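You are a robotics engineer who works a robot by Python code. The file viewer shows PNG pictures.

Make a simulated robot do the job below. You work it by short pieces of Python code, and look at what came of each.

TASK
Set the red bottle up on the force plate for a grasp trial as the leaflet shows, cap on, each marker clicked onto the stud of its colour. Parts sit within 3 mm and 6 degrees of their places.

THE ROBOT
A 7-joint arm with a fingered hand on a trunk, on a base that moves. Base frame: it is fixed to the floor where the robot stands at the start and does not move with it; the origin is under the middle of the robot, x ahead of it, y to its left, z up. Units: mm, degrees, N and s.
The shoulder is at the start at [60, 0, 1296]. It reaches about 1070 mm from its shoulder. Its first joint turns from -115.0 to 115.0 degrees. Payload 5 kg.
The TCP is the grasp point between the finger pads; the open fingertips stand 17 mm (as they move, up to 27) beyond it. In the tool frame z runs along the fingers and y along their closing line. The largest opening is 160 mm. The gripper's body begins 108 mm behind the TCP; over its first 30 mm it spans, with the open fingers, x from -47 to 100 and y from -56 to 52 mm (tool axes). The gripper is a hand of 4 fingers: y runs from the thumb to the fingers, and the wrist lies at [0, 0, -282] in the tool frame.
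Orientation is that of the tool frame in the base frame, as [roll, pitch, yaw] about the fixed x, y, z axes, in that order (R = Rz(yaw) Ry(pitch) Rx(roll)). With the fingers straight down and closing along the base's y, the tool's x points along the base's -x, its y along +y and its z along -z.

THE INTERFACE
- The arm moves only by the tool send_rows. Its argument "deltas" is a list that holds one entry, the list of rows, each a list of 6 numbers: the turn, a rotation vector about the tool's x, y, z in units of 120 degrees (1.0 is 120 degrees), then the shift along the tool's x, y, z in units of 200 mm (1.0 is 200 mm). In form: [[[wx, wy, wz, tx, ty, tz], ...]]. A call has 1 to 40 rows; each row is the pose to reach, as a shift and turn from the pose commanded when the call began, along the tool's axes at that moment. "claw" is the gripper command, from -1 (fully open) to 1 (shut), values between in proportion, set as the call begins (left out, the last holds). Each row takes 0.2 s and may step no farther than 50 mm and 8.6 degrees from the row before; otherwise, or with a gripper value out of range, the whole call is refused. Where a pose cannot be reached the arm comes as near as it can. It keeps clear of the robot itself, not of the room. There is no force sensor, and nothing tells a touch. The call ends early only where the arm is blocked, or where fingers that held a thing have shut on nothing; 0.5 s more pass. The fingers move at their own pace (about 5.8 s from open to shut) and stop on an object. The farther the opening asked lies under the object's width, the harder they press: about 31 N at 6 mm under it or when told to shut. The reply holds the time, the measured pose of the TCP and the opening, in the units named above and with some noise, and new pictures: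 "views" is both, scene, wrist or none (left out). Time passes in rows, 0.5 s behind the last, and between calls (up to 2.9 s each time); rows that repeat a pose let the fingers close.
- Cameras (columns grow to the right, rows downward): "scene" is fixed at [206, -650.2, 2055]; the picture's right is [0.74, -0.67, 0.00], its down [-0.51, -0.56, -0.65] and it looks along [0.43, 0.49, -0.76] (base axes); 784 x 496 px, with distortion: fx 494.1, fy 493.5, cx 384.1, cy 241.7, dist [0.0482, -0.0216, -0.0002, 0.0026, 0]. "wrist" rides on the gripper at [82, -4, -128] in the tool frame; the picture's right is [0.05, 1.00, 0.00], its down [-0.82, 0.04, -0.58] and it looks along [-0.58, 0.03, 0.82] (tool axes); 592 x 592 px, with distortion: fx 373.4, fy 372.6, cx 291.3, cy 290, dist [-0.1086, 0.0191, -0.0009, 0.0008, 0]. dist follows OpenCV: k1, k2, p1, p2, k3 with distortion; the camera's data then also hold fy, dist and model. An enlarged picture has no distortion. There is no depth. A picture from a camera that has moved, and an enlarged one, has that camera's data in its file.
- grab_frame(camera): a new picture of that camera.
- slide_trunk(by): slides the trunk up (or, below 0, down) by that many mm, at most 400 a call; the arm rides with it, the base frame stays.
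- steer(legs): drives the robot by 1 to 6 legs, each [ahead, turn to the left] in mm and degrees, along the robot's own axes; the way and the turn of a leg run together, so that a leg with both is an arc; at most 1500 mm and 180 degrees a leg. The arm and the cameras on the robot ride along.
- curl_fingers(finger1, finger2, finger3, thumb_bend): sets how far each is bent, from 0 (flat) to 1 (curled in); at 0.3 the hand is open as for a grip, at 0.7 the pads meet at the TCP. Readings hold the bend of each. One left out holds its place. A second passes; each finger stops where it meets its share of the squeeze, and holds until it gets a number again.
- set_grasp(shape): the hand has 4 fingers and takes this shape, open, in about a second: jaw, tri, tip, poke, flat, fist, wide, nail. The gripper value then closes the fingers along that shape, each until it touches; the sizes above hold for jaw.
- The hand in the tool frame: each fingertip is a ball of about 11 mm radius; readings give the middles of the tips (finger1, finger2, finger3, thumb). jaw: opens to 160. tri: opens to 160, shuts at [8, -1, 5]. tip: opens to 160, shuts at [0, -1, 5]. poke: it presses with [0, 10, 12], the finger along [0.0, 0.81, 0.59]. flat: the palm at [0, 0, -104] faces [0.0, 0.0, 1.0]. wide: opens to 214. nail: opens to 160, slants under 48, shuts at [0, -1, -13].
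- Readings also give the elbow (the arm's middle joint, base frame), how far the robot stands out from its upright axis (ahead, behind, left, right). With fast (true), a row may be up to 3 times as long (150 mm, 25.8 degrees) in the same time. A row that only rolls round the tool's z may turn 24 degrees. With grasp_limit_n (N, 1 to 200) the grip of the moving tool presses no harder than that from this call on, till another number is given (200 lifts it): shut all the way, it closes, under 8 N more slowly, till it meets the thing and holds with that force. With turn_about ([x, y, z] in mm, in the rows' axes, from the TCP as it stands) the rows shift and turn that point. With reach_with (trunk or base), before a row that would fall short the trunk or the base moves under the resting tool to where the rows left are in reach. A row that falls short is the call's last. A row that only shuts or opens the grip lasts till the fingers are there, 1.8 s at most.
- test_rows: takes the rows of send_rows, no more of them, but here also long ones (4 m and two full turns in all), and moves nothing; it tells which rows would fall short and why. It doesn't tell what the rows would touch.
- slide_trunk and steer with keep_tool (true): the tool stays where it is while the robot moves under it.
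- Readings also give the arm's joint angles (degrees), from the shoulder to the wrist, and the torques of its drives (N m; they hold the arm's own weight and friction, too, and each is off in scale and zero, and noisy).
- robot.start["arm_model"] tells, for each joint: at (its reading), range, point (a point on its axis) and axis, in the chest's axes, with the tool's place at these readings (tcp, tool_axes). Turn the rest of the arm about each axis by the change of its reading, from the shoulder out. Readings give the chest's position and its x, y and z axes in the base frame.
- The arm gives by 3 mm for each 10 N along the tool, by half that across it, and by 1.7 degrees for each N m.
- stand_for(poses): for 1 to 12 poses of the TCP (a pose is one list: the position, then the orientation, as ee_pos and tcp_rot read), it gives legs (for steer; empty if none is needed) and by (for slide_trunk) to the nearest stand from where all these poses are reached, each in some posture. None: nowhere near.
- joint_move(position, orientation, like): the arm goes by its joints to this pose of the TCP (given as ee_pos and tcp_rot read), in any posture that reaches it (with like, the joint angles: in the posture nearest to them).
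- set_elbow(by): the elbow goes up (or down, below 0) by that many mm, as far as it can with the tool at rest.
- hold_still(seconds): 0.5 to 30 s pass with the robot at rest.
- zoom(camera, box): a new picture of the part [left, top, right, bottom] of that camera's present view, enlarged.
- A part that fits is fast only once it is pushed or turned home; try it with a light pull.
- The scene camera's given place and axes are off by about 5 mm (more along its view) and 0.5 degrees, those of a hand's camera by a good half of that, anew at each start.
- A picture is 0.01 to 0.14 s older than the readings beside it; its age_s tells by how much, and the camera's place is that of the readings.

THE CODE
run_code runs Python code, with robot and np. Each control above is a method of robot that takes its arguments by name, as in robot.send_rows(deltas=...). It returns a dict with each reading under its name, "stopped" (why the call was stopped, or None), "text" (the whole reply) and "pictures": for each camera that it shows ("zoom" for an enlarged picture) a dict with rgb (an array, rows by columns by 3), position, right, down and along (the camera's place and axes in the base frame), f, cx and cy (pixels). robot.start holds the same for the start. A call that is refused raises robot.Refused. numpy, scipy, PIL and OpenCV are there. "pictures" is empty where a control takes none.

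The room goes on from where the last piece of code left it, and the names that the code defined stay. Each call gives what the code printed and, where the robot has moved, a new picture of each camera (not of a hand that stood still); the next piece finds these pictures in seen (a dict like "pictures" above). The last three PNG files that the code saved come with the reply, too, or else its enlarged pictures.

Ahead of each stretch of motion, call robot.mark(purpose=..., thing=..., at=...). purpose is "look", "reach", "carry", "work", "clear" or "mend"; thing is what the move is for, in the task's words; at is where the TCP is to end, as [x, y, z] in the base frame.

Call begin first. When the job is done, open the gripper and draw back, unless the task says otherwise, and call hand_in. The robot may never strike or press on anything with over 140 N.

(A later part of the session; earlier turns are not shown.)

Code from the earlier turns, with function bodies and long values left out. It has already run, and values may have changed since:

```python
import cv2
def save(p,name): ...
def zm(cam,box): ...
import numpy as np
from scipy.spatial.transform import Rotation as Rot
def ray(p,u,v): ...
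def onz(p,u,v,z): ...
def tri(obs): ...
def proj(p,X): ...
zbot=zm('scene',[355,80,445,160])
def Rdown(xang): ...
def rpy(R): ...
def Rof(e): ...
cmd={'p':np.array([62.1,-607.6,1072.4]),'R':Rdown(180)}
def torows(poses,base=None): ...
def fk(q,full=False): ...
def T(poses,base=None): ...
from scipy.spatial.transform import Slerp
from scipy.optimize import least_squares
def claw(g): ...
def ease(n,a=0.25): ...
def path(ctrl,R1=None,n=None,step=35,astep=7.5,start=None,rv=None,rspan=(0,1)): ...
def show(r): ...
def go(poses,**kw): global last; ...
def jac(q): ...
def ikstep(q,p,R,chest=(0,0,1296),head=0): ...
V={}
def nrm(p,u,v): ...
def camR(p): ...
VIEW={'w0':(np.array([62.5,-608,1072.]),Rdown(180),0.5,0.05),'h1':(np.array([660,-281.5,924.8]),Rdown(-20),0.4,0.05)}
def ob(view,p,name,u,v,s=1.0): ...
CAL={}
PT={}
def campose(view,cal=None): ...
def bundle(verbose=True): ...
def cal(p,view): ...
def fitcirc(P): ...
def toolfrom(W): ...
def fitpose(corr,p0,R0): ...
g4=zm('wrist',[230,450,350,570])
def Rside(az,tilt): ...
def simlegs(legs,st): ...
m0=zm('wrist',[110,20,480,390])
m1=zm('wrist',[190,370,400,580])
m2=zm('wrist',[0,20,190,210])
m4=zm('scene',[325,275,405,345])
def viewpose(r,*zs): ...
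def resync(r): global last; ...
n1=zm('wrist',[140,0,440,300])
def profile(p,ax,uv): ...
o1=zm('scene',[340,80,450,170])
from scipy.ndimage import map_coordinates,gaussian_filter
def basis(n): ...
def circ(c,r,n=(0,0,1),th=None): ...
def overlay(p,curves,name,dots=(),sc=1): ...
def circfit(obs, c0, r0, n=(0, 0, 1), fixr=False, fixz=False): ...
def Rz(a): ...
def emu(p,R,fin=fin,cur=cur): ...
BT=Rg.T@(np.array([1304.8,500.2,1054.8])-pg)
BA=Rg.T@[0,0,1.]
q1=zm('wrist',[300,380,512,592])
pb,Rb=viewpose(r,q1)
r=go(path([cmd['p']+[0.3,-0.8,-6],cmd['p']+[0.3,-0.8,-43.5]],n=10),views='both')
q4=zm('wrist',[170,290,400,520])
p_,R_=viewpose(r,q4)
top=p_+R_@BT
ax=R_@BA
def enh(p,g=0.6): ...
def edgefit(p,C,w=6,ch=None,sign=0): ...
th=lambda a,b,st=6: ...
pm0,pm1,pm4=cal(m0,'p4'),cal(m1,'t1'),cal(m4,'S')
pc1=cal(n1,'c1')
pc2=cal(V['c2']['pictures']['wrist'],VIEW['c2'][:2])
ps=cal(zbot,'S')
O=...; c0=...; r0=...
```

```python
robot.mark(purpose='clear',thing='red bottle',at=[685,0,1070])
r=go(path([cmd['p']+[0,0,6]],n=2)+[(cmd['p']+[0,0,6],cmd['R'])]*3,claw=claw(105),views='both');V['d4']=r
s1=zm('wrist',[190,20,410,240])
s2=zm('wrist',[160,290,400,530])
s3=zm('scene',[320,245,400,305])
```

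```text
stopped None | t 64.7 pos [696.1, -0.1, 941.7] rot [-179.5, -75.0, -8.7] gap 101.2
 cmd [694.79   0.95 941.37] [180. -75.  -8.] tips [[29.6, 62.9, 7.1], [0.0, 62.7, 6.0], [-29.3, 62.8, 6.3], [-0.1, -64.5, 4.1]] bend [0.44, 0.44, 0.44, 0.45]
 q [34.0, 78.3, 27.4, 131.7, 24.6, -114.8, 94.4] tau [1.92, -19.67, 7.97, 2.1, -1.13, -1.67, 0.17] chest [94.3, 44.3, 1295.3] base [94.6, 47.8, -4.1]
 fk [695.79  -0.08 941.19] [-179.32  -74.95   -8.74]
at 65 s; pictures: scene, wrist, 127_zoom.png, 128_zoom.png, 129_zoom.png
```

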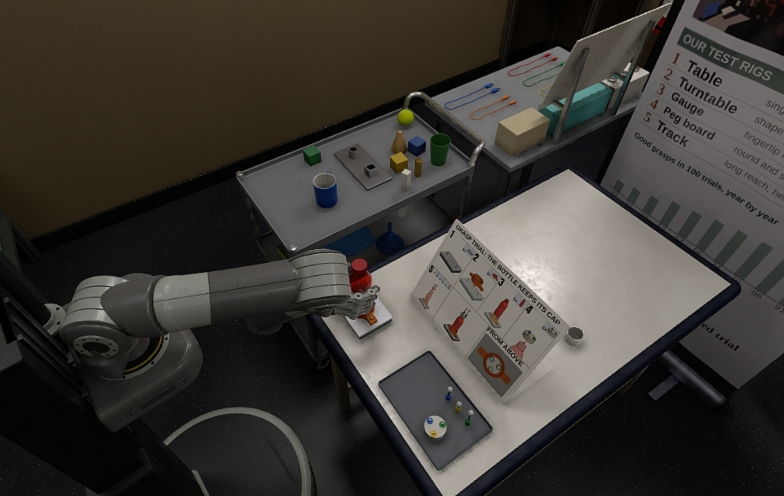

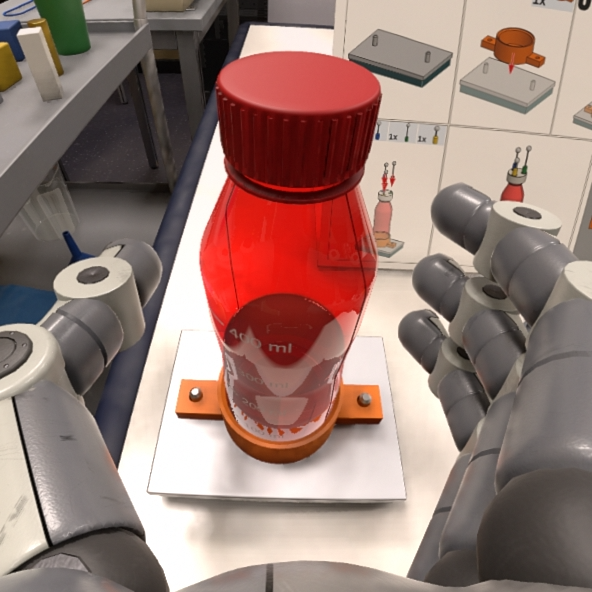

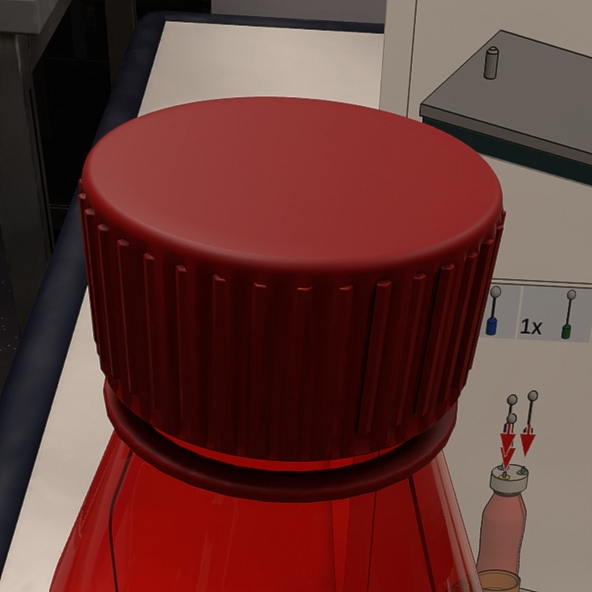

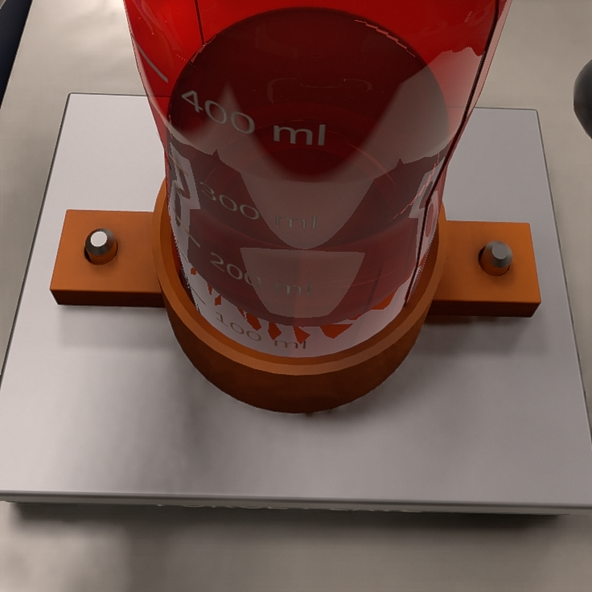

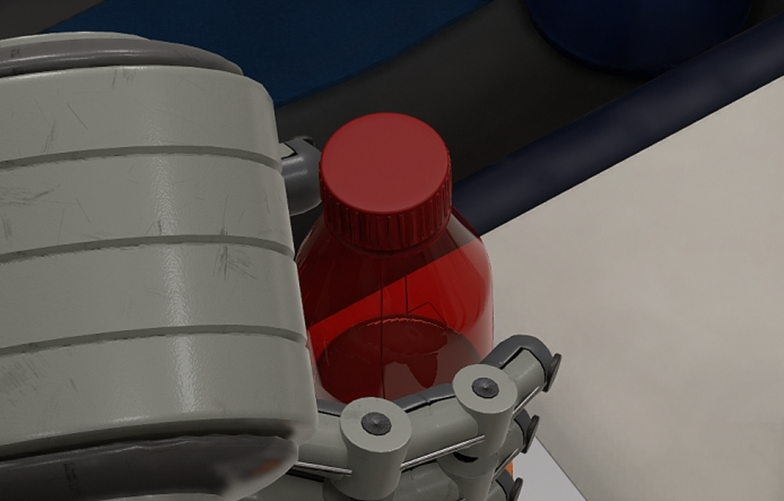

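```python
p_,R_=viewpose(V['d4'],s1,s2,seen['wrist']);VIEW['d4']=(p_,R_,0.5,0.07)
ob('d4',s2,'pinA',98.5,239);ob('d4',s2,'pinB',499,251.5);ob('d4',s2,'pc2',68,93.5);ob('d4',s2,'pc3',537.5,109)
VIEW['d1']=(pb,Rb,0.6,0.07);ob('d1',q1,'pinA',137.5,367);ob('d1',q1,'pc2',76,207.5)
bundle(['d1','d4','pinA','pinB','discB','discG','discY'])
pw,ps=cal(s1,'d4'),cal(s3,'S');c0=np.array([700.3,0,1016.]);r0=20.8
for it in range(3):
    O=[(pw,edgefit(pw,circ(c0,r0,th=th(-95,80)),10)),(ps,edgefit(ps,circ(c0,r0,th=th(-30,135)),6))]
    c0,r0,e=circfit(O,c0,r0);print(c0,r0,e)
CAP=c0.copy()
overlay(pw,[circ(c0,r0)],'ov.png',O[0][1]);overlay(ps,[circ(c0,r0,th=th(0,360,10))],'ov2.png')
CR=np.mean([PT['disc'+k] for k in 'BGY'],0);print(CR,[np.degrees(np.arctan2(*(PT['stud'+k]-CR)[1::-1])).round(1) for k in 'BGY'])
def chain(ctrl,Rs,ss,n):
    P=path(ctrl,n=n);s=ease(n);sl=Slerp(ss,Rot.from_matrix(Rs));return [(p,sl(min(x,1)).as_matrix()) for (p,_),x in zip(P,s)]
P5=chain([[690,1,1120],[685,0,1130],[660,-60,1100],[607.5,-393,1030],[607.5,-393,880]],[cmd['R'],Rside(-8,45),Rdown(-8),Rdown(-8)],[0,0.22,0.8,1],28)
for p,R in P5[:14]:
    tips=[p+R@np.array(t) for t in [(30,62,7),(-30,62,7),(0,-64,4),(0,-80,-18),(-50,0,-110),(-70,0,-125)]]
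    print(p.round(0),[(round(float(np.hypot(*(t-CAP)[:2]))),round(float(t[2]-CAP[2]))) for t in tips])
print(T(P5+[([607.5,-393,804],Rdown(-8))]))
```

```text
cost 19.4 scene [-0.86  0.41 -8.17  0.06  0.1   0.2 ] mount [ 0.56 -4.04  5.48 -0.24  0.11  0.25] sd [0.5  0.49 0.55 0.07 0.06 0.08] mp [  82.16   -3.45 -121.19]
  view d4 [ 0.4   0.31  0.29  0.01 -0.01  0.01]
  view d1 [-0.13 -0.14  0.02 -0.01  0.01  0.01]
   discB [ 607.4  -374.53  804.83] [0.42 0.5  0.61]
   discG [ 624.93 -402.68  804.82] [0.44 0.5  0.62]
   discY [ 591.88 -403.52  804.83] [0.45 0.5  0.62]
   pinA [708.17  55.17 823.88] [0.5  0.39 0.67]
   pinB [692.08 -55.36 823.88] [0.42 0.37 0.67]
[ 699.92   -0.38 1016.23] 20.357092540782777 0.5312018619652255
[ 699.93   -0.39 1016.22] 20.35816951202809 0.462361821939931
[ 699.93   -0.39 1016.23] 20.3464749702445 0.4644363476449369
[ 608.07 -393.58  804.83] [np.float64(91.8), np.float64(-28.4), np.float64(-148.2)]
[695.   1. 943.] [(62, -46), (62, -104), (65, -74), (84, -68), (125, -92), (144, -107)]
[695.   1. 950.] [(62, -40), (62, -97), (65, -68), (84, -61), (125, -82), (145, -97)]
[694.   1. 960.] [(62, -30), (62, -87), (65, -57), (84, -50), (126, -67), (147, -81)]
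[694.   1. 975.] [(63, -16), (63, -72), (64, -43), (84, -34), (127, -45), (149, -58)]
[693.   1. 994.] [(63, 2), (63, -52), (64, -24), (83, -14), (128, -18), (150, -29)]
[ 692.    0. 1017.] [(64, 23), (65, -28), (64, -1), (83, 10), (128, 16), (151, 7)]
[ 690.   -2. 1044.] [(66, 48), (69, 0), (62, 26), (81, 39), (127, 56), (151, 49)]
[ 687.   -9. 1073.] [(73, 73), (77, 30), (55, 54), (74, 69), (126, 97), (151, 94)]
[ 680.  -29. 1092.] [(93, 91), (99, 51), (36, 73), (57, 90), (130, 125), (154, 123)]
[ 672.  -57. 1095.] [(122, 92), (128, 55), (18, 76), (37, 93), (140, 135), (163, 134)]
[ 665.  -85. 1091.] [(151, 86), (157, 52), (32, 72), (34, 90), (154, 138), (175, 139)]
[ 659. -113. 1084.] [(179, 77), (185, 47), (58, 65), (50, 84), (171, 137), (189, 140)]
[ 653. -141. 1076.] [(207, 67), (213, 40), (85, 56), (74, 76), (189, 135), (206, 139)]
[ 648. -168. 1066.] [(235, 55), (241, 32), (113, 46), (100, 66), (210, 131), (224, 137)]
every row is in reach
at 65 s; pictures: scene, wrist, ov.png, ov2.png
```

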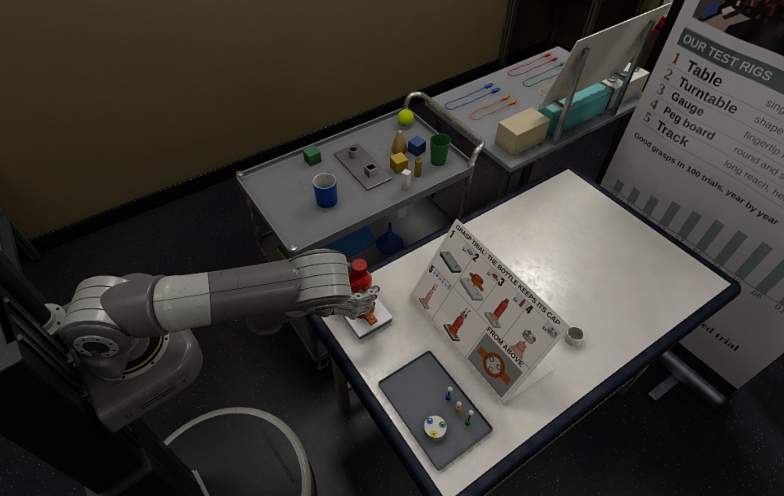

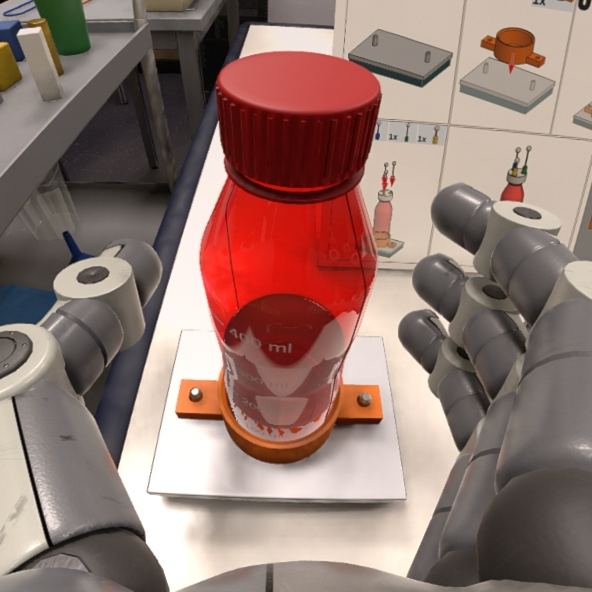

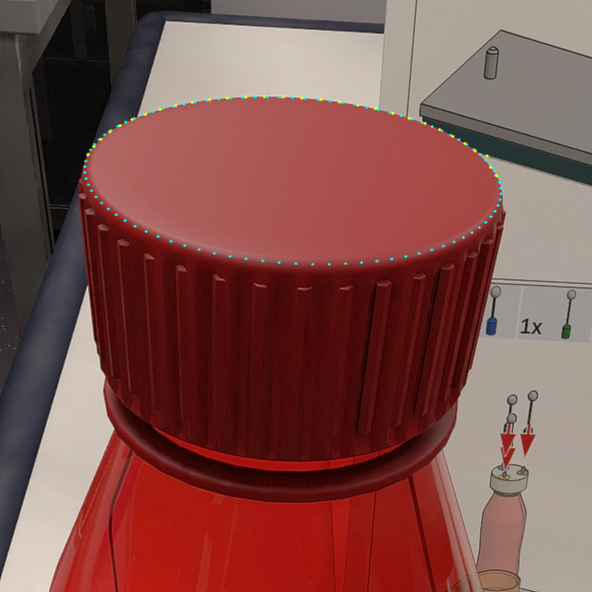

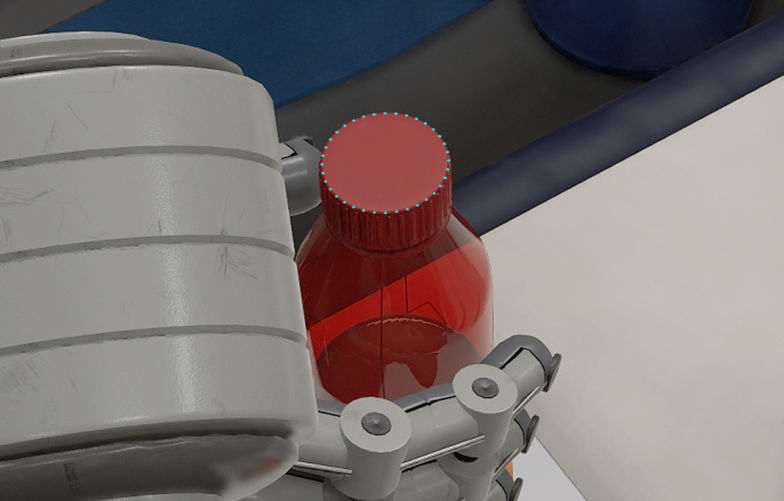

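```python
robot.mark(purpose='reach',thing='white crown with studs',at=[608,-393.5,804])
r=go(P5,claw=claw(105),views='both');V['k1']=r
u1=zm('wrist',[190,95,400,305])
u2=zm('wrist',[180,0,440,130])
print(viewpose(r,u1,u2)[0])
```

```text
stopped None | t 70.8 pos [610.3, -392.7, 879.9] rot [-179.7, 0.2, -7.9] gap 101.7
 cmd [ 607.5 -393.   880. ] [180.   0.  -8.] tips [[29.6, 62.9, 7.1], [0.0, 62.7, 6.0], [-29.3, 62.8, 6.3], [-0.1, -64.5, 4.1]] bend [0.44, 0.44, 0.44, 0.45]
 q [31.8, 62.0, -12.0, 80.9, 5.2, 45.7, 31.2] tau [1.47, -29.16, -0.67, -7.29, 0.02, -0.19, 0.26] chest [94.3, 44.2, 1295.8] base [94.6, 47.8, -4.1]
 fk [ 609.14 -393.47  879.29] [-179.65    0.25   -7.97]
[ 610.31 -392.91  879.43]
at 71 s; pictures: scene, wrist, 134_zoom.png, 135_zoom.png
```

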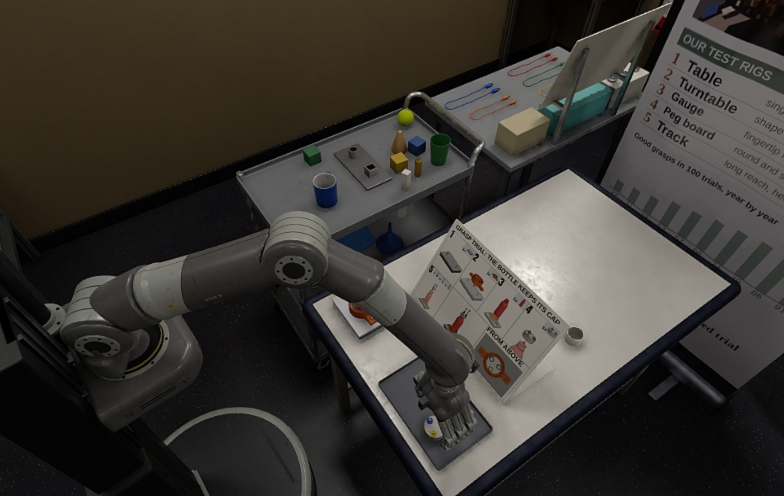

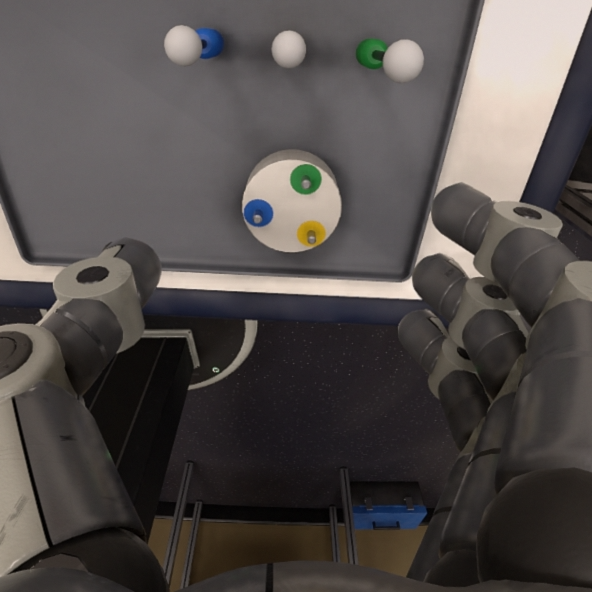

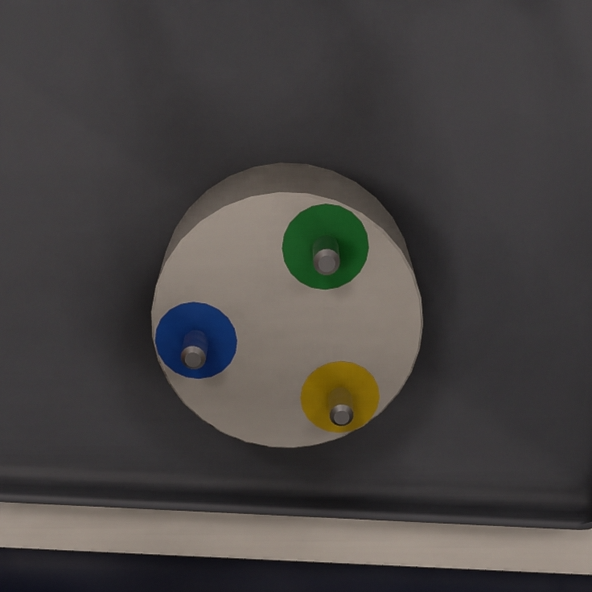

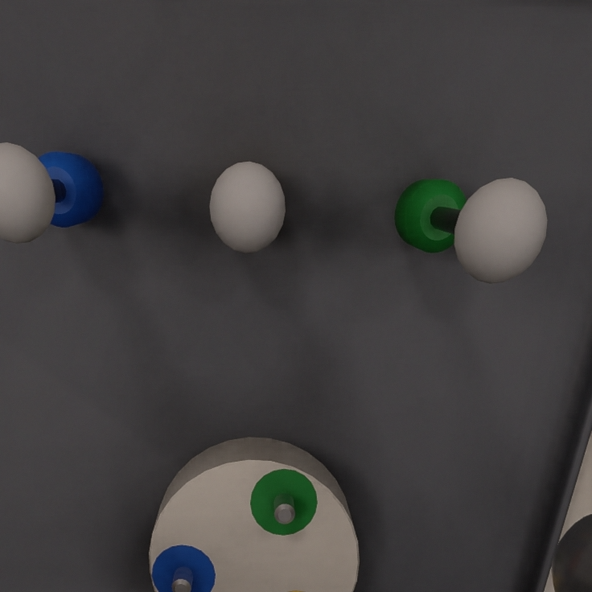

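```python
p_,R_=viewpose(V['k1'],u1,u2,seen['wrist']);VIEW['k1']=(p_,R_,0.5,0.06)
cmd['p'],cmd['R']=p_-[0.2,0,0],R_
for k,c in {'studB':(193.5,359.5),'studY':(342,415.5),'studG':(326.5,263.5),'discB':(196,340),'discY':(340,397),'discG':(325.5,246.5)}.items(): ob('k1',u1,k,*c)
ob('k1',u2,'ballY',247.5,207.5);ob('k1',u2,'ballG',500.3,231.3)
bundle(['k1','ballB','ballY','ballG','discB','discG','discY','studB'])
pw=cal(u1,'k1');c0=np.mean([PT['disc'+k] for k in 'BGY'],0);CR=c0.copy();r0=27.7
for it in range(2):
    O=[(pw,edgefit(pw,circ(c0,r0),5))];c0,r0,e=circfit(O,c0,r0,fixz=True)
print(c0,r0,e);RC=r0
pp=cal(g4,'p1');cb=c0-[0,0,20.5]
for it in range(3):
    O=[(pw,edgefit(pw,circ(cb,r0,th=th(-70,55)),4)),(pp,edgefit(pp,circ(cb,r0,th=th(10,150)),4))];cb,_,e=circfit(O,cb,r0,fixr=True)
print('bottom',cb,e)
overlay(pw,[circ(c0,r0),circ(cb,r0)],'ov.png')
print('tray rims',[onz(cal(V['k1']['pictures']['wrist'],'k1'),*q,788)-CR for q in [(290,277),(432,205),(410,275)]])
```

```text
cost 24.5 scene [-1.26  0.87 -8.41  0.08  0.11  0.18] mount [ 0.63 -4.08  5.35 -0.24  0.09  0.24] sd [0.48 0.47 0.5  0.06 0.06 0.08] mp [  82.27   -3.39 -121.28]
  view k1 [ 0.11 -0.04  0.29  0.01  0.   -0.04]
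   ballB [ 693.3  -360.71  839.84] [0.36 0.47 0.57]
   ballG [ 681.91 -439.5   853.67] [0.42 0.52 0.69]
   ballY [ 687.69 -400.01  825.99] [0.38 0.49 0.67]
   discB [ 607.49 -374.7   804.78] [0.37 0.43 0.59]
   discG [ 624.89 -402.78  804.78] [0.38 0.44 0.59]
   discY [ 591.87 -403.69  804.79] [0.39 0.43 0.6 ]
   studB [ 607.34 -374.87  813.38] [0.37 0.43 0.58]
[ 608.32 -393.72  804.78] 27.800367317897834 0.810961858035505
bottom [ 608.08 -393.74  783.59] 0.7079498964533939
tray rims [array([-56.61,   6.22, -16.78]), array([-11.21, -85.29, -16.78]), array([-62.12, -76.19, -16.78])]
at 71 s; pictures: ov.png
```

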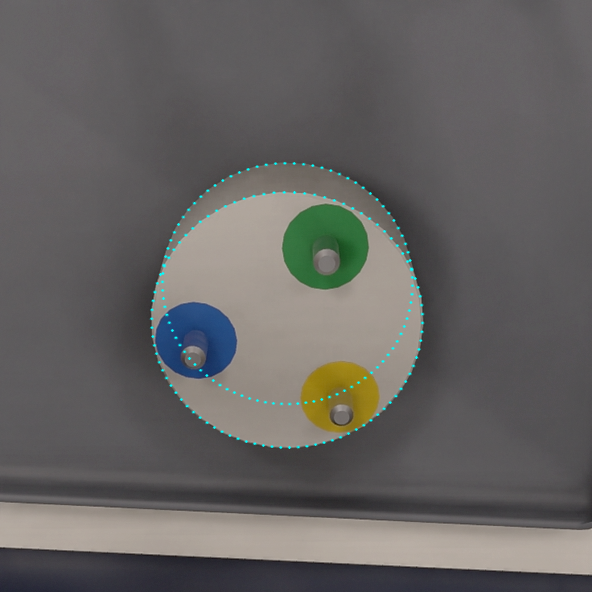

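```python
r=go(path([[608.2,-394.6,850],[608.2,-394.6,803.5]],Rdown(-8),n=9),views='both');V['k2']=r
u3=zm('wrist',[170,130,410,370])
p_,R_=viewpose(r,u3);print(p_,rpy(R_),R_.T@(CR-p_))
overlay(cal(u3,(p_,R_)),[circ(c0,RC),circ(cb,RC)],'ov.png')
```

```text
stopped None | t 72.9 pos [606.9, -395.9, 806.0] rot [-180.0, -0.2, -7.9] gap 101.7
 cmd [ 608.2 -394.6  803.5] [180.   0.  -8.] tips [[29.6, 62.9, 7.1], [0.0, 62.7, 6.0], [-29.3, 62.8, 6.3], [-0.1, -64.5, 4.1]] bend [0.44, 0.44, 0.44, 0.45]
 q [33.1, 70.7, -10.7, 76.0, 7.7, 40.5, 31.8] tau [1.94, -30.65, -0.28, -7.13, 0.07, -0.15, 0.31] chest [94.3, 44.2, 1295.8] base [94.6, 47.8, -4.1]
 fk [ 607.93 -396.39  804.57] [-179.91   -0.16   -7.87]
[ 607.06 -395.64  804.29] [-179.95   -0.14   -7.87] [ 0.75 -2.04 -0.49]
at 73 s; pictures: scene, wrist, ov.png
```

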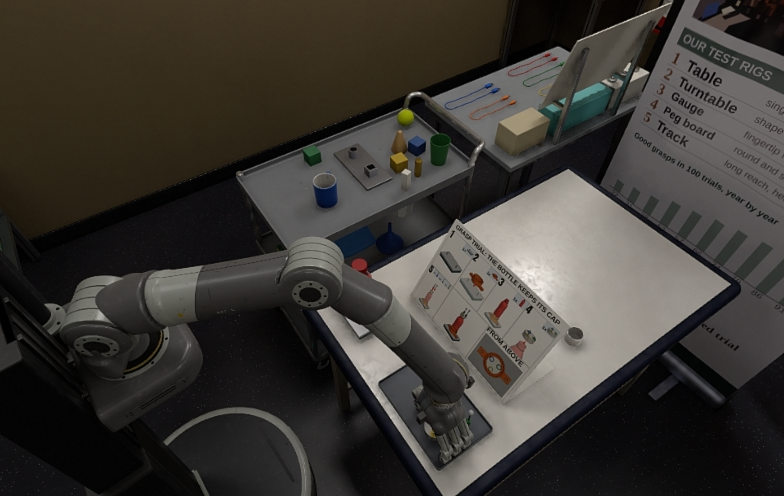

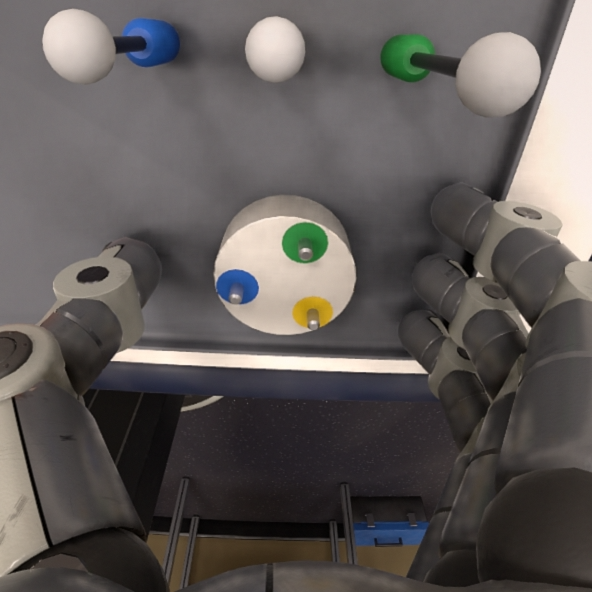

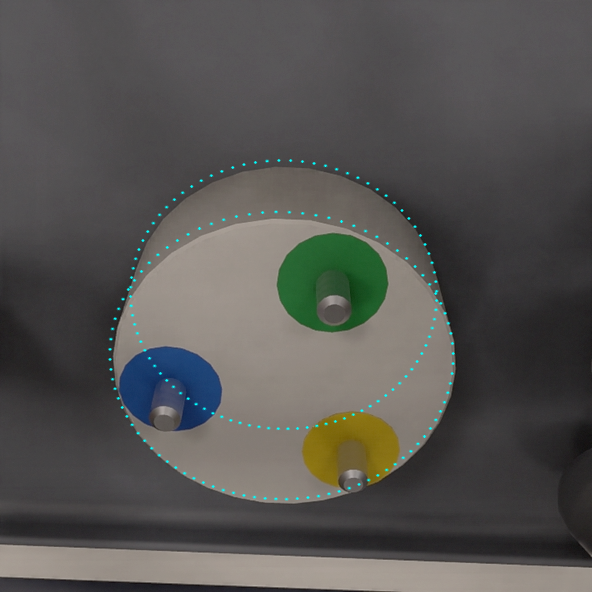

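```python
u4=zm('wrist',[20,0,200,130]);u5=zm('wrist',[210,0,340,130]);u6=zm('wrist',[370,0,560,150])
r=go([(cmd['p'],cmd['R'])]*2,claw=1,grasp_limit_n=35,views='both');V['k3']=r
```

```text
stopped None | t 77.3 pos [606.9, -395.9, 806.2] rot [-180.0, -0.2, -7.9] gap 37.7
 cmd [ 608.2 -394.6  803.5] [180.   0.  -8.] tips [[29.2, 16.6, 5.8], [-0.2, 30.4, 6.4], [-30.0, 9.9, 5.2], [0.3, -40.4, 3.1]] bend [0.68, 0.6, 0.7, 0.55]
 q [33.1, 70.7, -10.7, 76.1, 7.7, 40.4, 31.8] tau [1.62, -30.03, -0.67, -6.69, 0.06, -0.19, 0.28] chest [94.3, 44.2, 1295.8] base [94.6, 47.8, -4.1]
 fk [ 607.23 -396.18  804.14] [-179.93   -0.12   -7.84]
at 77 s; pictures: scene, wrist, 140_zoom.png, 141_zoom.png, 142_zoom.png
```

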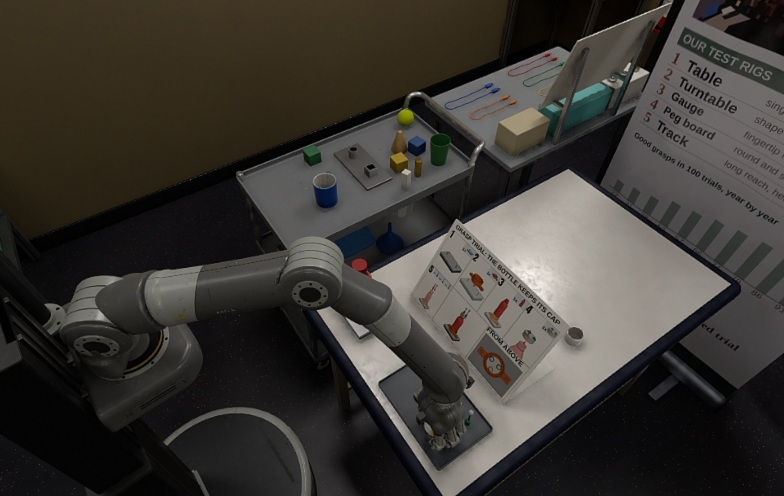

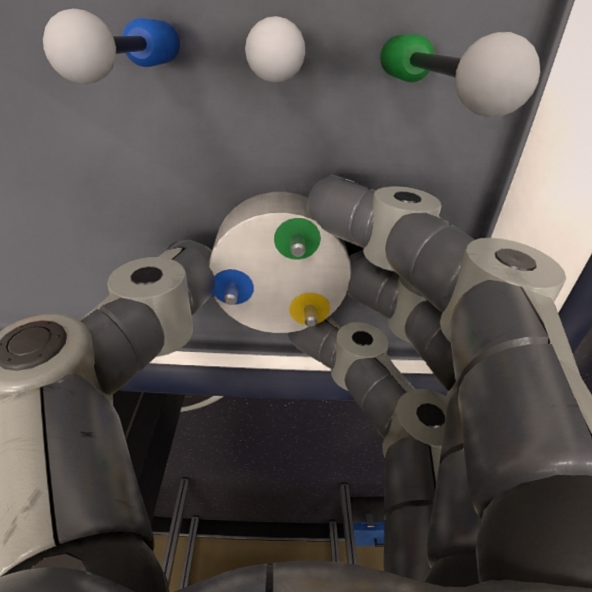

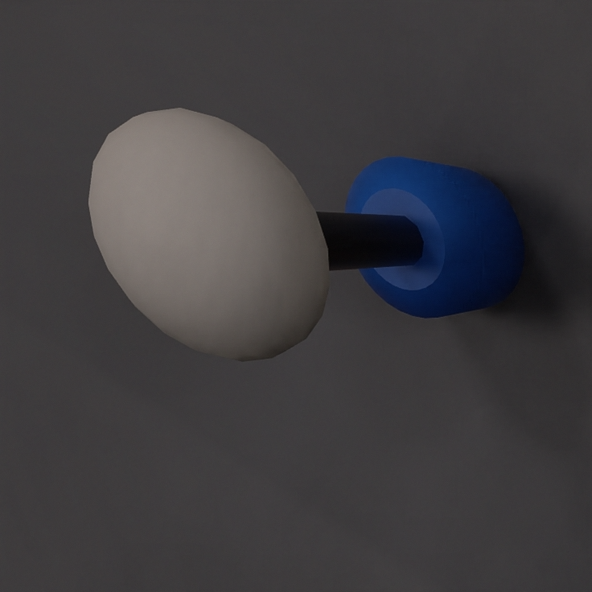

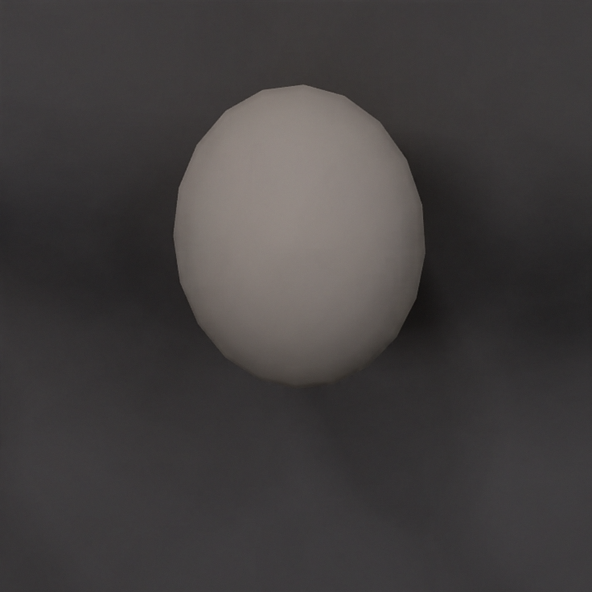

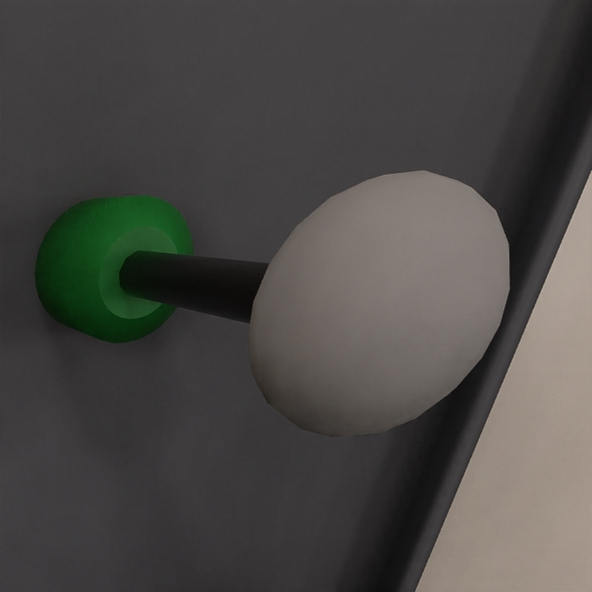

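```python
I3=np.eye(3);O3=np.zeros(3)
def intool(p): return cal(p,(O3,I3))
RS=np.mean([np.linalg.norm((PT['disc'+k]-CR)[:2]) for k in 'BGY']);SANG={'Y':0,'G':120,'B':240}
SPOS={k:RS*np.array([np.cos(np.radians(a)),np.sin(np.radians(a)),0]) for k,a in SANG.items()}
def edges(p,C,w):
    uv=proj(p,C);t=np.gradient(uv,axis=0);t/=np.linalg.norm(t,axis=1)[:,None];n=np.c_[t[:,1],-t[:,0]]
    s=np.arange(-w,w+.01,.25)
    if '_im' not in p: p['_im']=gaussian_filter(p['rgb'].astype(float),(1,1,0))
    im=p['_im'];idx=[];E=[];N=[]
    for i,(a,b) in enumerate(zip(uv,n)):
        Q=a+s[:,None]*b
        if Q.min()<1 or Q[:,0].max()>im.shape[1]-2 or Q[:,1].max()>im.shape[0]-2: continue
        pr=np.stack([map_coordinates(im[...,c],[Q[:,1],Q[:,0]],order=1) for c in range(3)],1)
        g=np.linalg.norm(np.gradient(gaussian_filter(pr,(3,0),mode='nearest'),axis=0),axis=1);k=g.argmax()
        if 1<k<len(s)-2 and g[k]>0.8: idx.append(i);E.append(Q[k]);N.append(b)
    return np.array(idx,int),np.array(E).reshape(-1,2),np.array(N).reshape(-1,2)
def modelfit(pics,curves,x0,prior=None,ws=(14,8,4,3)):
    # curves(x,p) -> list of 3D polylines
    x=np.array(x0,float)
    for w in ws:
        M=[[edges(p,C,w) for C in curves(x,p)] for p in pics]
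        def res(y):
            o=[((proj(p,C[i])-E)*N).sum(1) for p,m in zip(pics,M) for C,(i,E,N) in zip(curves(y,p),m) if len(i)]
            return np.r_[np.concatenate(o),(y-x0)/prior if prior is not None else []]
        s=least_squares(res,x,loss='cauchy',f_scale=max(0.8,w/5));x=s.x
    sd=np.sqrt(np.diag(np.linalg.pinv(s.jac.T@s.jac)))
    print('fit',x,'sd',sd,'median',round(float(np.median(np.abs(s.fun))),2),'n',len(s.fun));return x
def crowncurves(p0,R0,rd=8.3):
    def pose(x): return p0+x[:3],R0@Rot.from_rotvec(x[3:6],degrees=True).as_matrix()
    def f(x,p):
        c,R=pose(x);t=th(0,360,5);U=np.c_[np.cos(t),np.sin(t),0*t]
        v=R.T@(p['position']-c);a=np.degrees(np.arctan2(v[1],v[0]))
        if '_a' not in p: p['_a']=a
        t2=th(p['_a']-60,p['_a']+60,5);U2=np.c_[np.cos(t2),np.sin(t2),0*t2]
        return [c+(RC*U)@R.T]+[c+(SPOS[k]+(rd+x[6])*U[::2])@R.T for k in 'YGB']+[c+(RC*U2-[0,0,21.1])@R.T]
    return pose,f
# check on the free crown, then the held one
p_,R_=viewpose(V['k2'],u3,u4,u5,u6)
pw=intool(u3);pose,f=crowncurves(R_.T@(CR-p_),R_.T@Rz(211.8));x=modelfit([pw],f,np.zeros(7));c_free,R_free=pose(x);print('free',c_free,rpy(R_@R_free))
u7=zm('wrist',[170,130,410,370]);pw=intool(u7)
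pose,f=crowncurves(c_free+[1,-2,0],R_free@Rz(4));x=modelfit([pw],f,np.zeros(7));c_h,R_h=pose(x);print('held',c_h,rpy(R_@R_h))
overlay(pw,f(x,pw),'ov.png')
```

```text
fit [-1.24  0.46  0.11  0.46  0.37 -0.05  0.19] sd [0.07 0.03 0.12 0.17 0.16 0.11 0.02] median 0.45 n 203
free [-0.49 -1.58 -0.38] [   0.46    0.37 -148.25]
fit [ 0.29 -0.08 -0.29 -0.94  0.81 -1.3   0.2 ] sd [0.09 0.03 0.14 0.21 0.18 0.12 0.02] median 0.5 n 185
held [ 0.81 -3.66 -0.66] [  -0.47    1.14 -145.54]
at 77 s; pictures: ov.png
```

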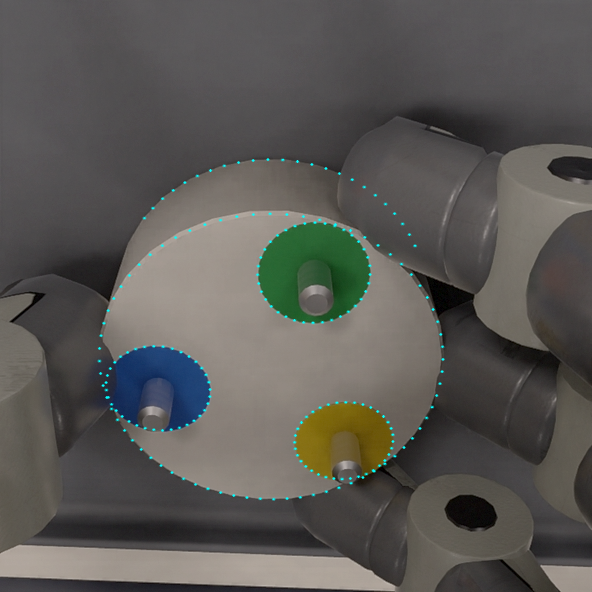

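```python
d=PT['pinA']-PT['pinB'];PANG=np.degrees(np.arctan2(d[1],d[0]));YANG=PANG+90
Rt=Rdown(-8+(YANG-214.5));tg=CAP+[0,0,40+21.1]-Rt@c_h;print(YANG,tg)
P6=path([[608,-394,1020],[630,-300,1110],[tg[0],tg[1]-20,1130],tg],Rt,step=28,rspan=(0.12,0.95))
print(np.array([p for p,R in P6]).round(0)[-10:],T(P6+[(tg-[0,0,65],Rt)]))
robot.mark(purpose='carry',thing='white crown with studs',at=[tg[0],tg[1],1021])
r=go(P6,views='both');V['k4']=r
v1=zm('wrist',[150,110,410,370])
v2=zm('wrist',[170,20,410,200])
v3=zm('scene',[315,225,405,305])
```

```text
171.72258761674715 [ 696.59   -2.08 1076.67]
[[ 668. -137. 1099.]
 [ 674. -111. 1102.]
 [ 680.  -84. 1102.]
 [ 685.  -61. 1101.]
 [ 690.  -41. 1098.]
 [ 693.  -25. 1094.]
 [ 695.  -13. 1089.]
 [ 696.   -6. 1083.]
 [ 697.   -3. 1078.]
 [ 697.   -2. 1077.]] every row is in reach
stopped None | t 83.6 pos [695.2, -1.2, 1074.7] rot [-179.9, -0.1, -50.6] gap 37.3
 cmd [ 696.59   -2.08 1076.67] [180.     0.   -50.78] tips [[30.0, 15.4, 6.1], [-0.2, 30.4, 6.4], [-29.7, 10.9, 7.2], [-0.1, -41.5, 4.0]] bend [0.68, 0.6, 0.7, 0.55]
 q [-19.9, 33.8, -26.0, 103.4, 4.9, 54.9, 106.5] tau [1.76, -22.36, -1.6, -8.79, -0.11, 0.0, 0.24] chest [94.5, 44.5, 1295.1] base [94.6, 47.8, -4.1]
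 fk [ 695.59   -1.26 1075.52] [-179.89   -0.13  -50.62]
at 84 s; pictures: scene, wrist, 148_zoom.png, 149_zoom.png, 150_zoom.png
```

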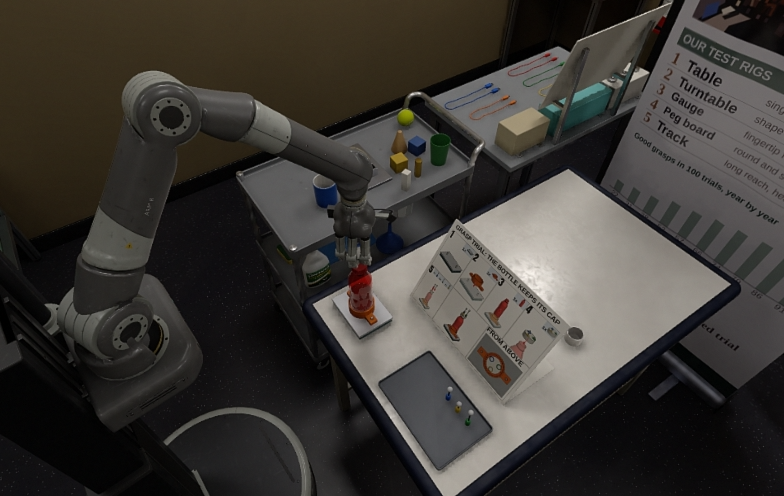

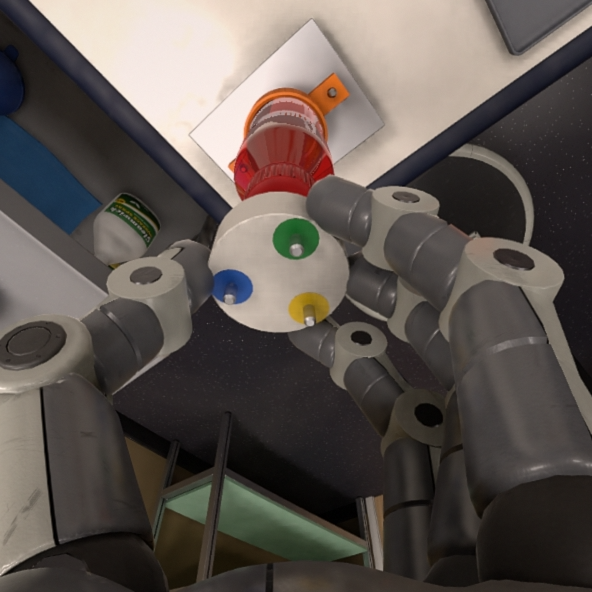

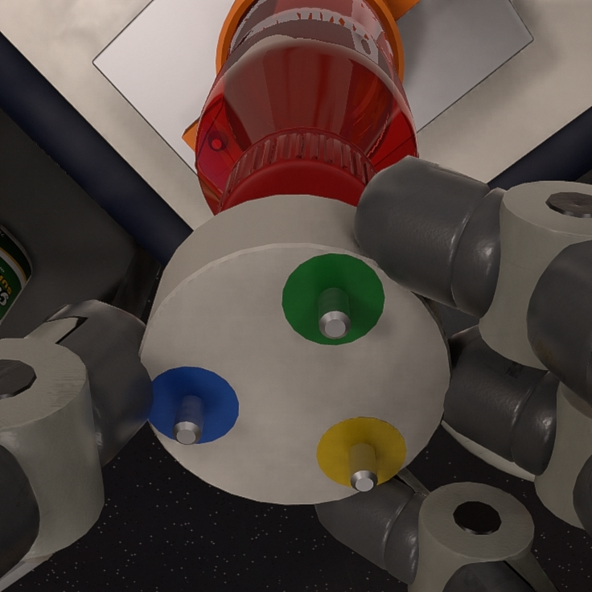

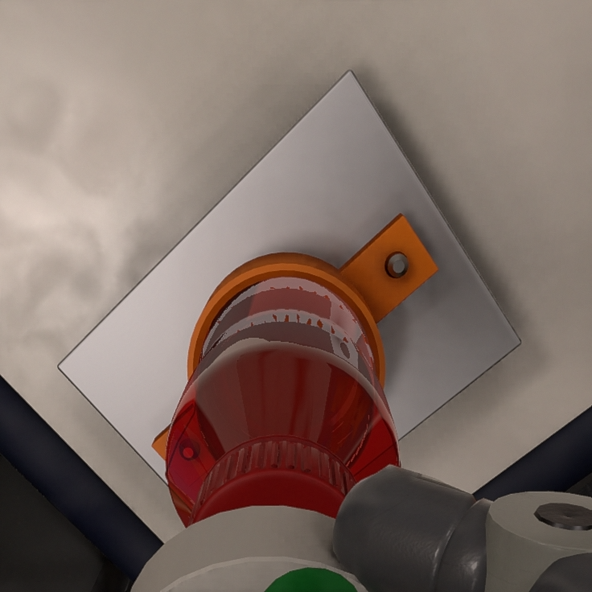

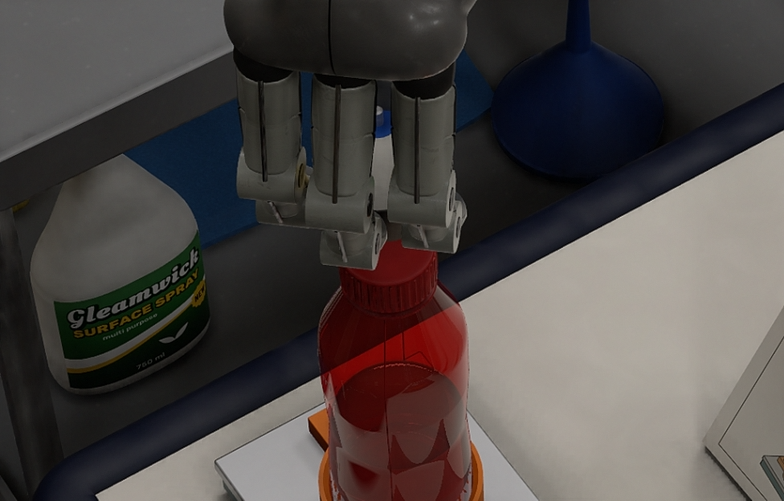

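```python
v4=zm('wrist',[230,130,335,235])
p_,R_=viewpose(V['k4'],v1,v2,v4,seen['wrist']);VIEW['k4']=(p_,R_,0.5,0.06)
ob('k4',v2,'pinB',399,267);ob('k4',v2,'pc2',57.5,367.5);ob('k4',v2,'pc3',350.5,69);ob('k4',v2,'pc4',521.5,342.5)
bundle(['k4','pinA','pinB'])
pv,Rv=CAL['views']['k4'];print(pv,rpy(Rv))
pw=intool(v1);pose,f=crowncurves(c_h,R_h);x=modelfit([pw],f,np.zeros(7));c_h2,R_h2=pose(x)
cw=pv+Rv@c_h2;Rw=Rv@R_h2;print('crown top',cw,'bottom',cw-21.1*Rw[:,2],'axis deg',np.degrees(Rw[:2,2]),'yaw',rpy(Rw)[2])
overlay(pw,f(x,pw),'ov.png')
# the cap again, with the new calibration
pw_,ps=cal(s1,'d4'),cal(s3,'S');c0=CAP.copy();r0=20.35
for it in range(2):
    O=[(pw_,edgefit(pw_,circ(c0,r0,th=th(-95,80)),10)),(ps,edgefit(ps,circ(c0,r0,th=th(-30,135)),6))];c0,r0,e=circfit(O,c0,r0)
CAP=c0;print('cap',CAP,r0)
overlay(cal(v4,'k4'),[circ(CAP,20.35),circ(CAP-[0,0,21.5],21.3,th=th(0,360,8))],'ov2.png');save(v4,'v4.png')
```

```text
cost 25.9 scene [-0.98  0.04 -8.83  0.06  0.08  0.15] mount [ 0.3  -3.88  4.96 -0.22  0.1   0.2 ] sd [0.41 0.44 0.42 0.06 0.06 0.06] mp [  82.31   -3.72 -121.71]
  view k4 [ 0.32 -0.2   0.09 -0.01 -0.02 -0.01]
   pinA [707.79  55.46 824.28] [0.37 0.32 0.58]
   pinB [691.77 -55.08 824.29] [0.33 0.31 0.58]
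[ 695.6    -1.17 1074.86] [-179.94   -0.13  -50.62]
fit [ 0.04 -0.73 -0.3   0.43  0.54  0.24  0.21] sd [0.1  0.04 0.16 0.22 0.18 0.12 0.03] median 0.46 n 183
crown top [ 699.53    0.96 1075.82] bottom [ 700.15    0.9  1054.73] axis deg [-1.67  0.18] yaw 171.94286565554276
cap [ 699.59   -0.03 1016.55] 20.364170126673915
at 84 s; pictures: ov.png, ov2.png, v4.png
```

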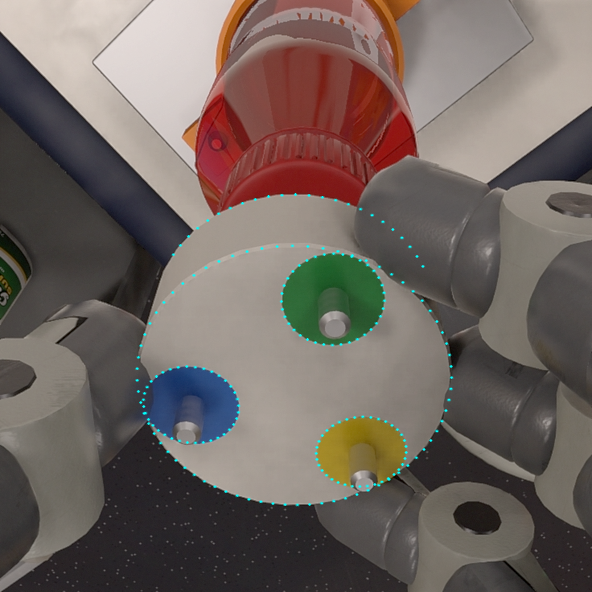

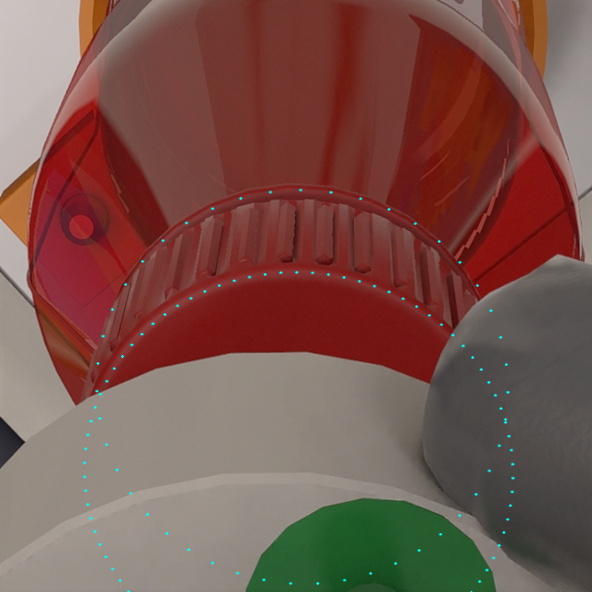

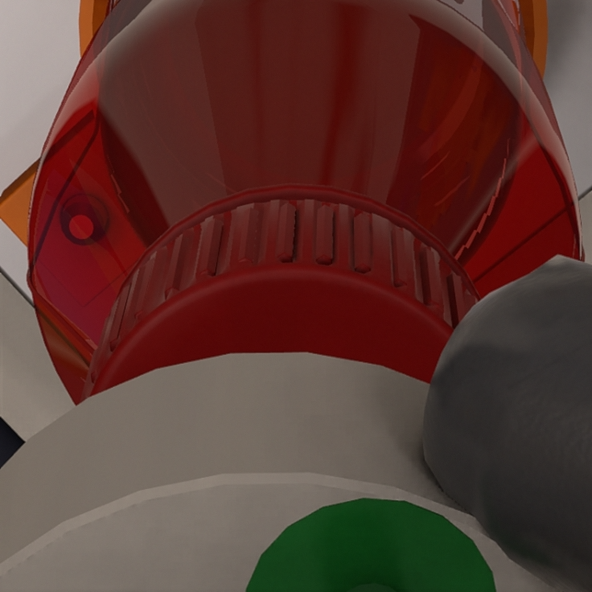

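```python
def delta(dp,rvdeg=(0,0,0),about=None):
    M=Rot.from_rotvec(rvdeg,degrees=True).as_matrix();a=np.zeros(3) if about is None else np.array(about)
    return cmd['p']+a-M@a+dp,M@cmd['R']
cbot=cw-21.1*Rw[:,2]
tg,Rt=delta(CAP+[0.15,0.13,4]-cbot,(0,1.0,-0.2),cbot-pv)
r=go(path([tg+[0,0,12],tg],Rt,n=6),views='both');V['k5']=r
w1=zm('wrist',[160,20,420,280])
p_,R_=viewpose(r,w1);print(p_,rpy(R_));Rw=R_@R_h2;print('bottom',p_+R_@c_h2-21.1*Rw[:,2])
pw=cal(w1,(p_,R_));print(proj(pw,[PT[k] for k in ('pinB','pc2','pc3','pc4')]))
w2=zm('scene',[315,225,405,305])
```

```text
stopped None | t 85.2 pos [695.1, -1.5, 1042.1] rot [179.5, 0.3, -51.1] gap 37.3
 cmd [ 696.53   -2.85 1042.56] [179.22   0.63 -50.98] tips [[30.0, 15.4, 6.1], [-0.2, 30.4, 6.4], [-29.7, 10.9, 7.2], [-0.1, -41.5, 4.0]] bend [0.68, 0.6, 0.7, 0.55]
 q [-18.9, 37.4, -25.0, 103.1, 7.5, 52.1, 106.5] tau [1.32, -23.2, -1.46, -8.2, 0.01, -0.15, 0.32] chest [94.3, 44.5, 1295.1] base [94.6, 47.8, -4.1]
 fk [ 696.18   -2.69 1043.08] [179.55   0.26 -51.14]
[ 694.95   -1.89 1041.86] [179.46   0.25 -51.1 ]
bottom [ 699.26    0.1  1021.68]
[[389.8  191.24]
 [ 51.   293.3 ]
 [339.31  -7.92]
 [511.8  264.15]]
at 85 s; pictures: scene, wrist, 154_zoom.png, 155_zoom.png
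```

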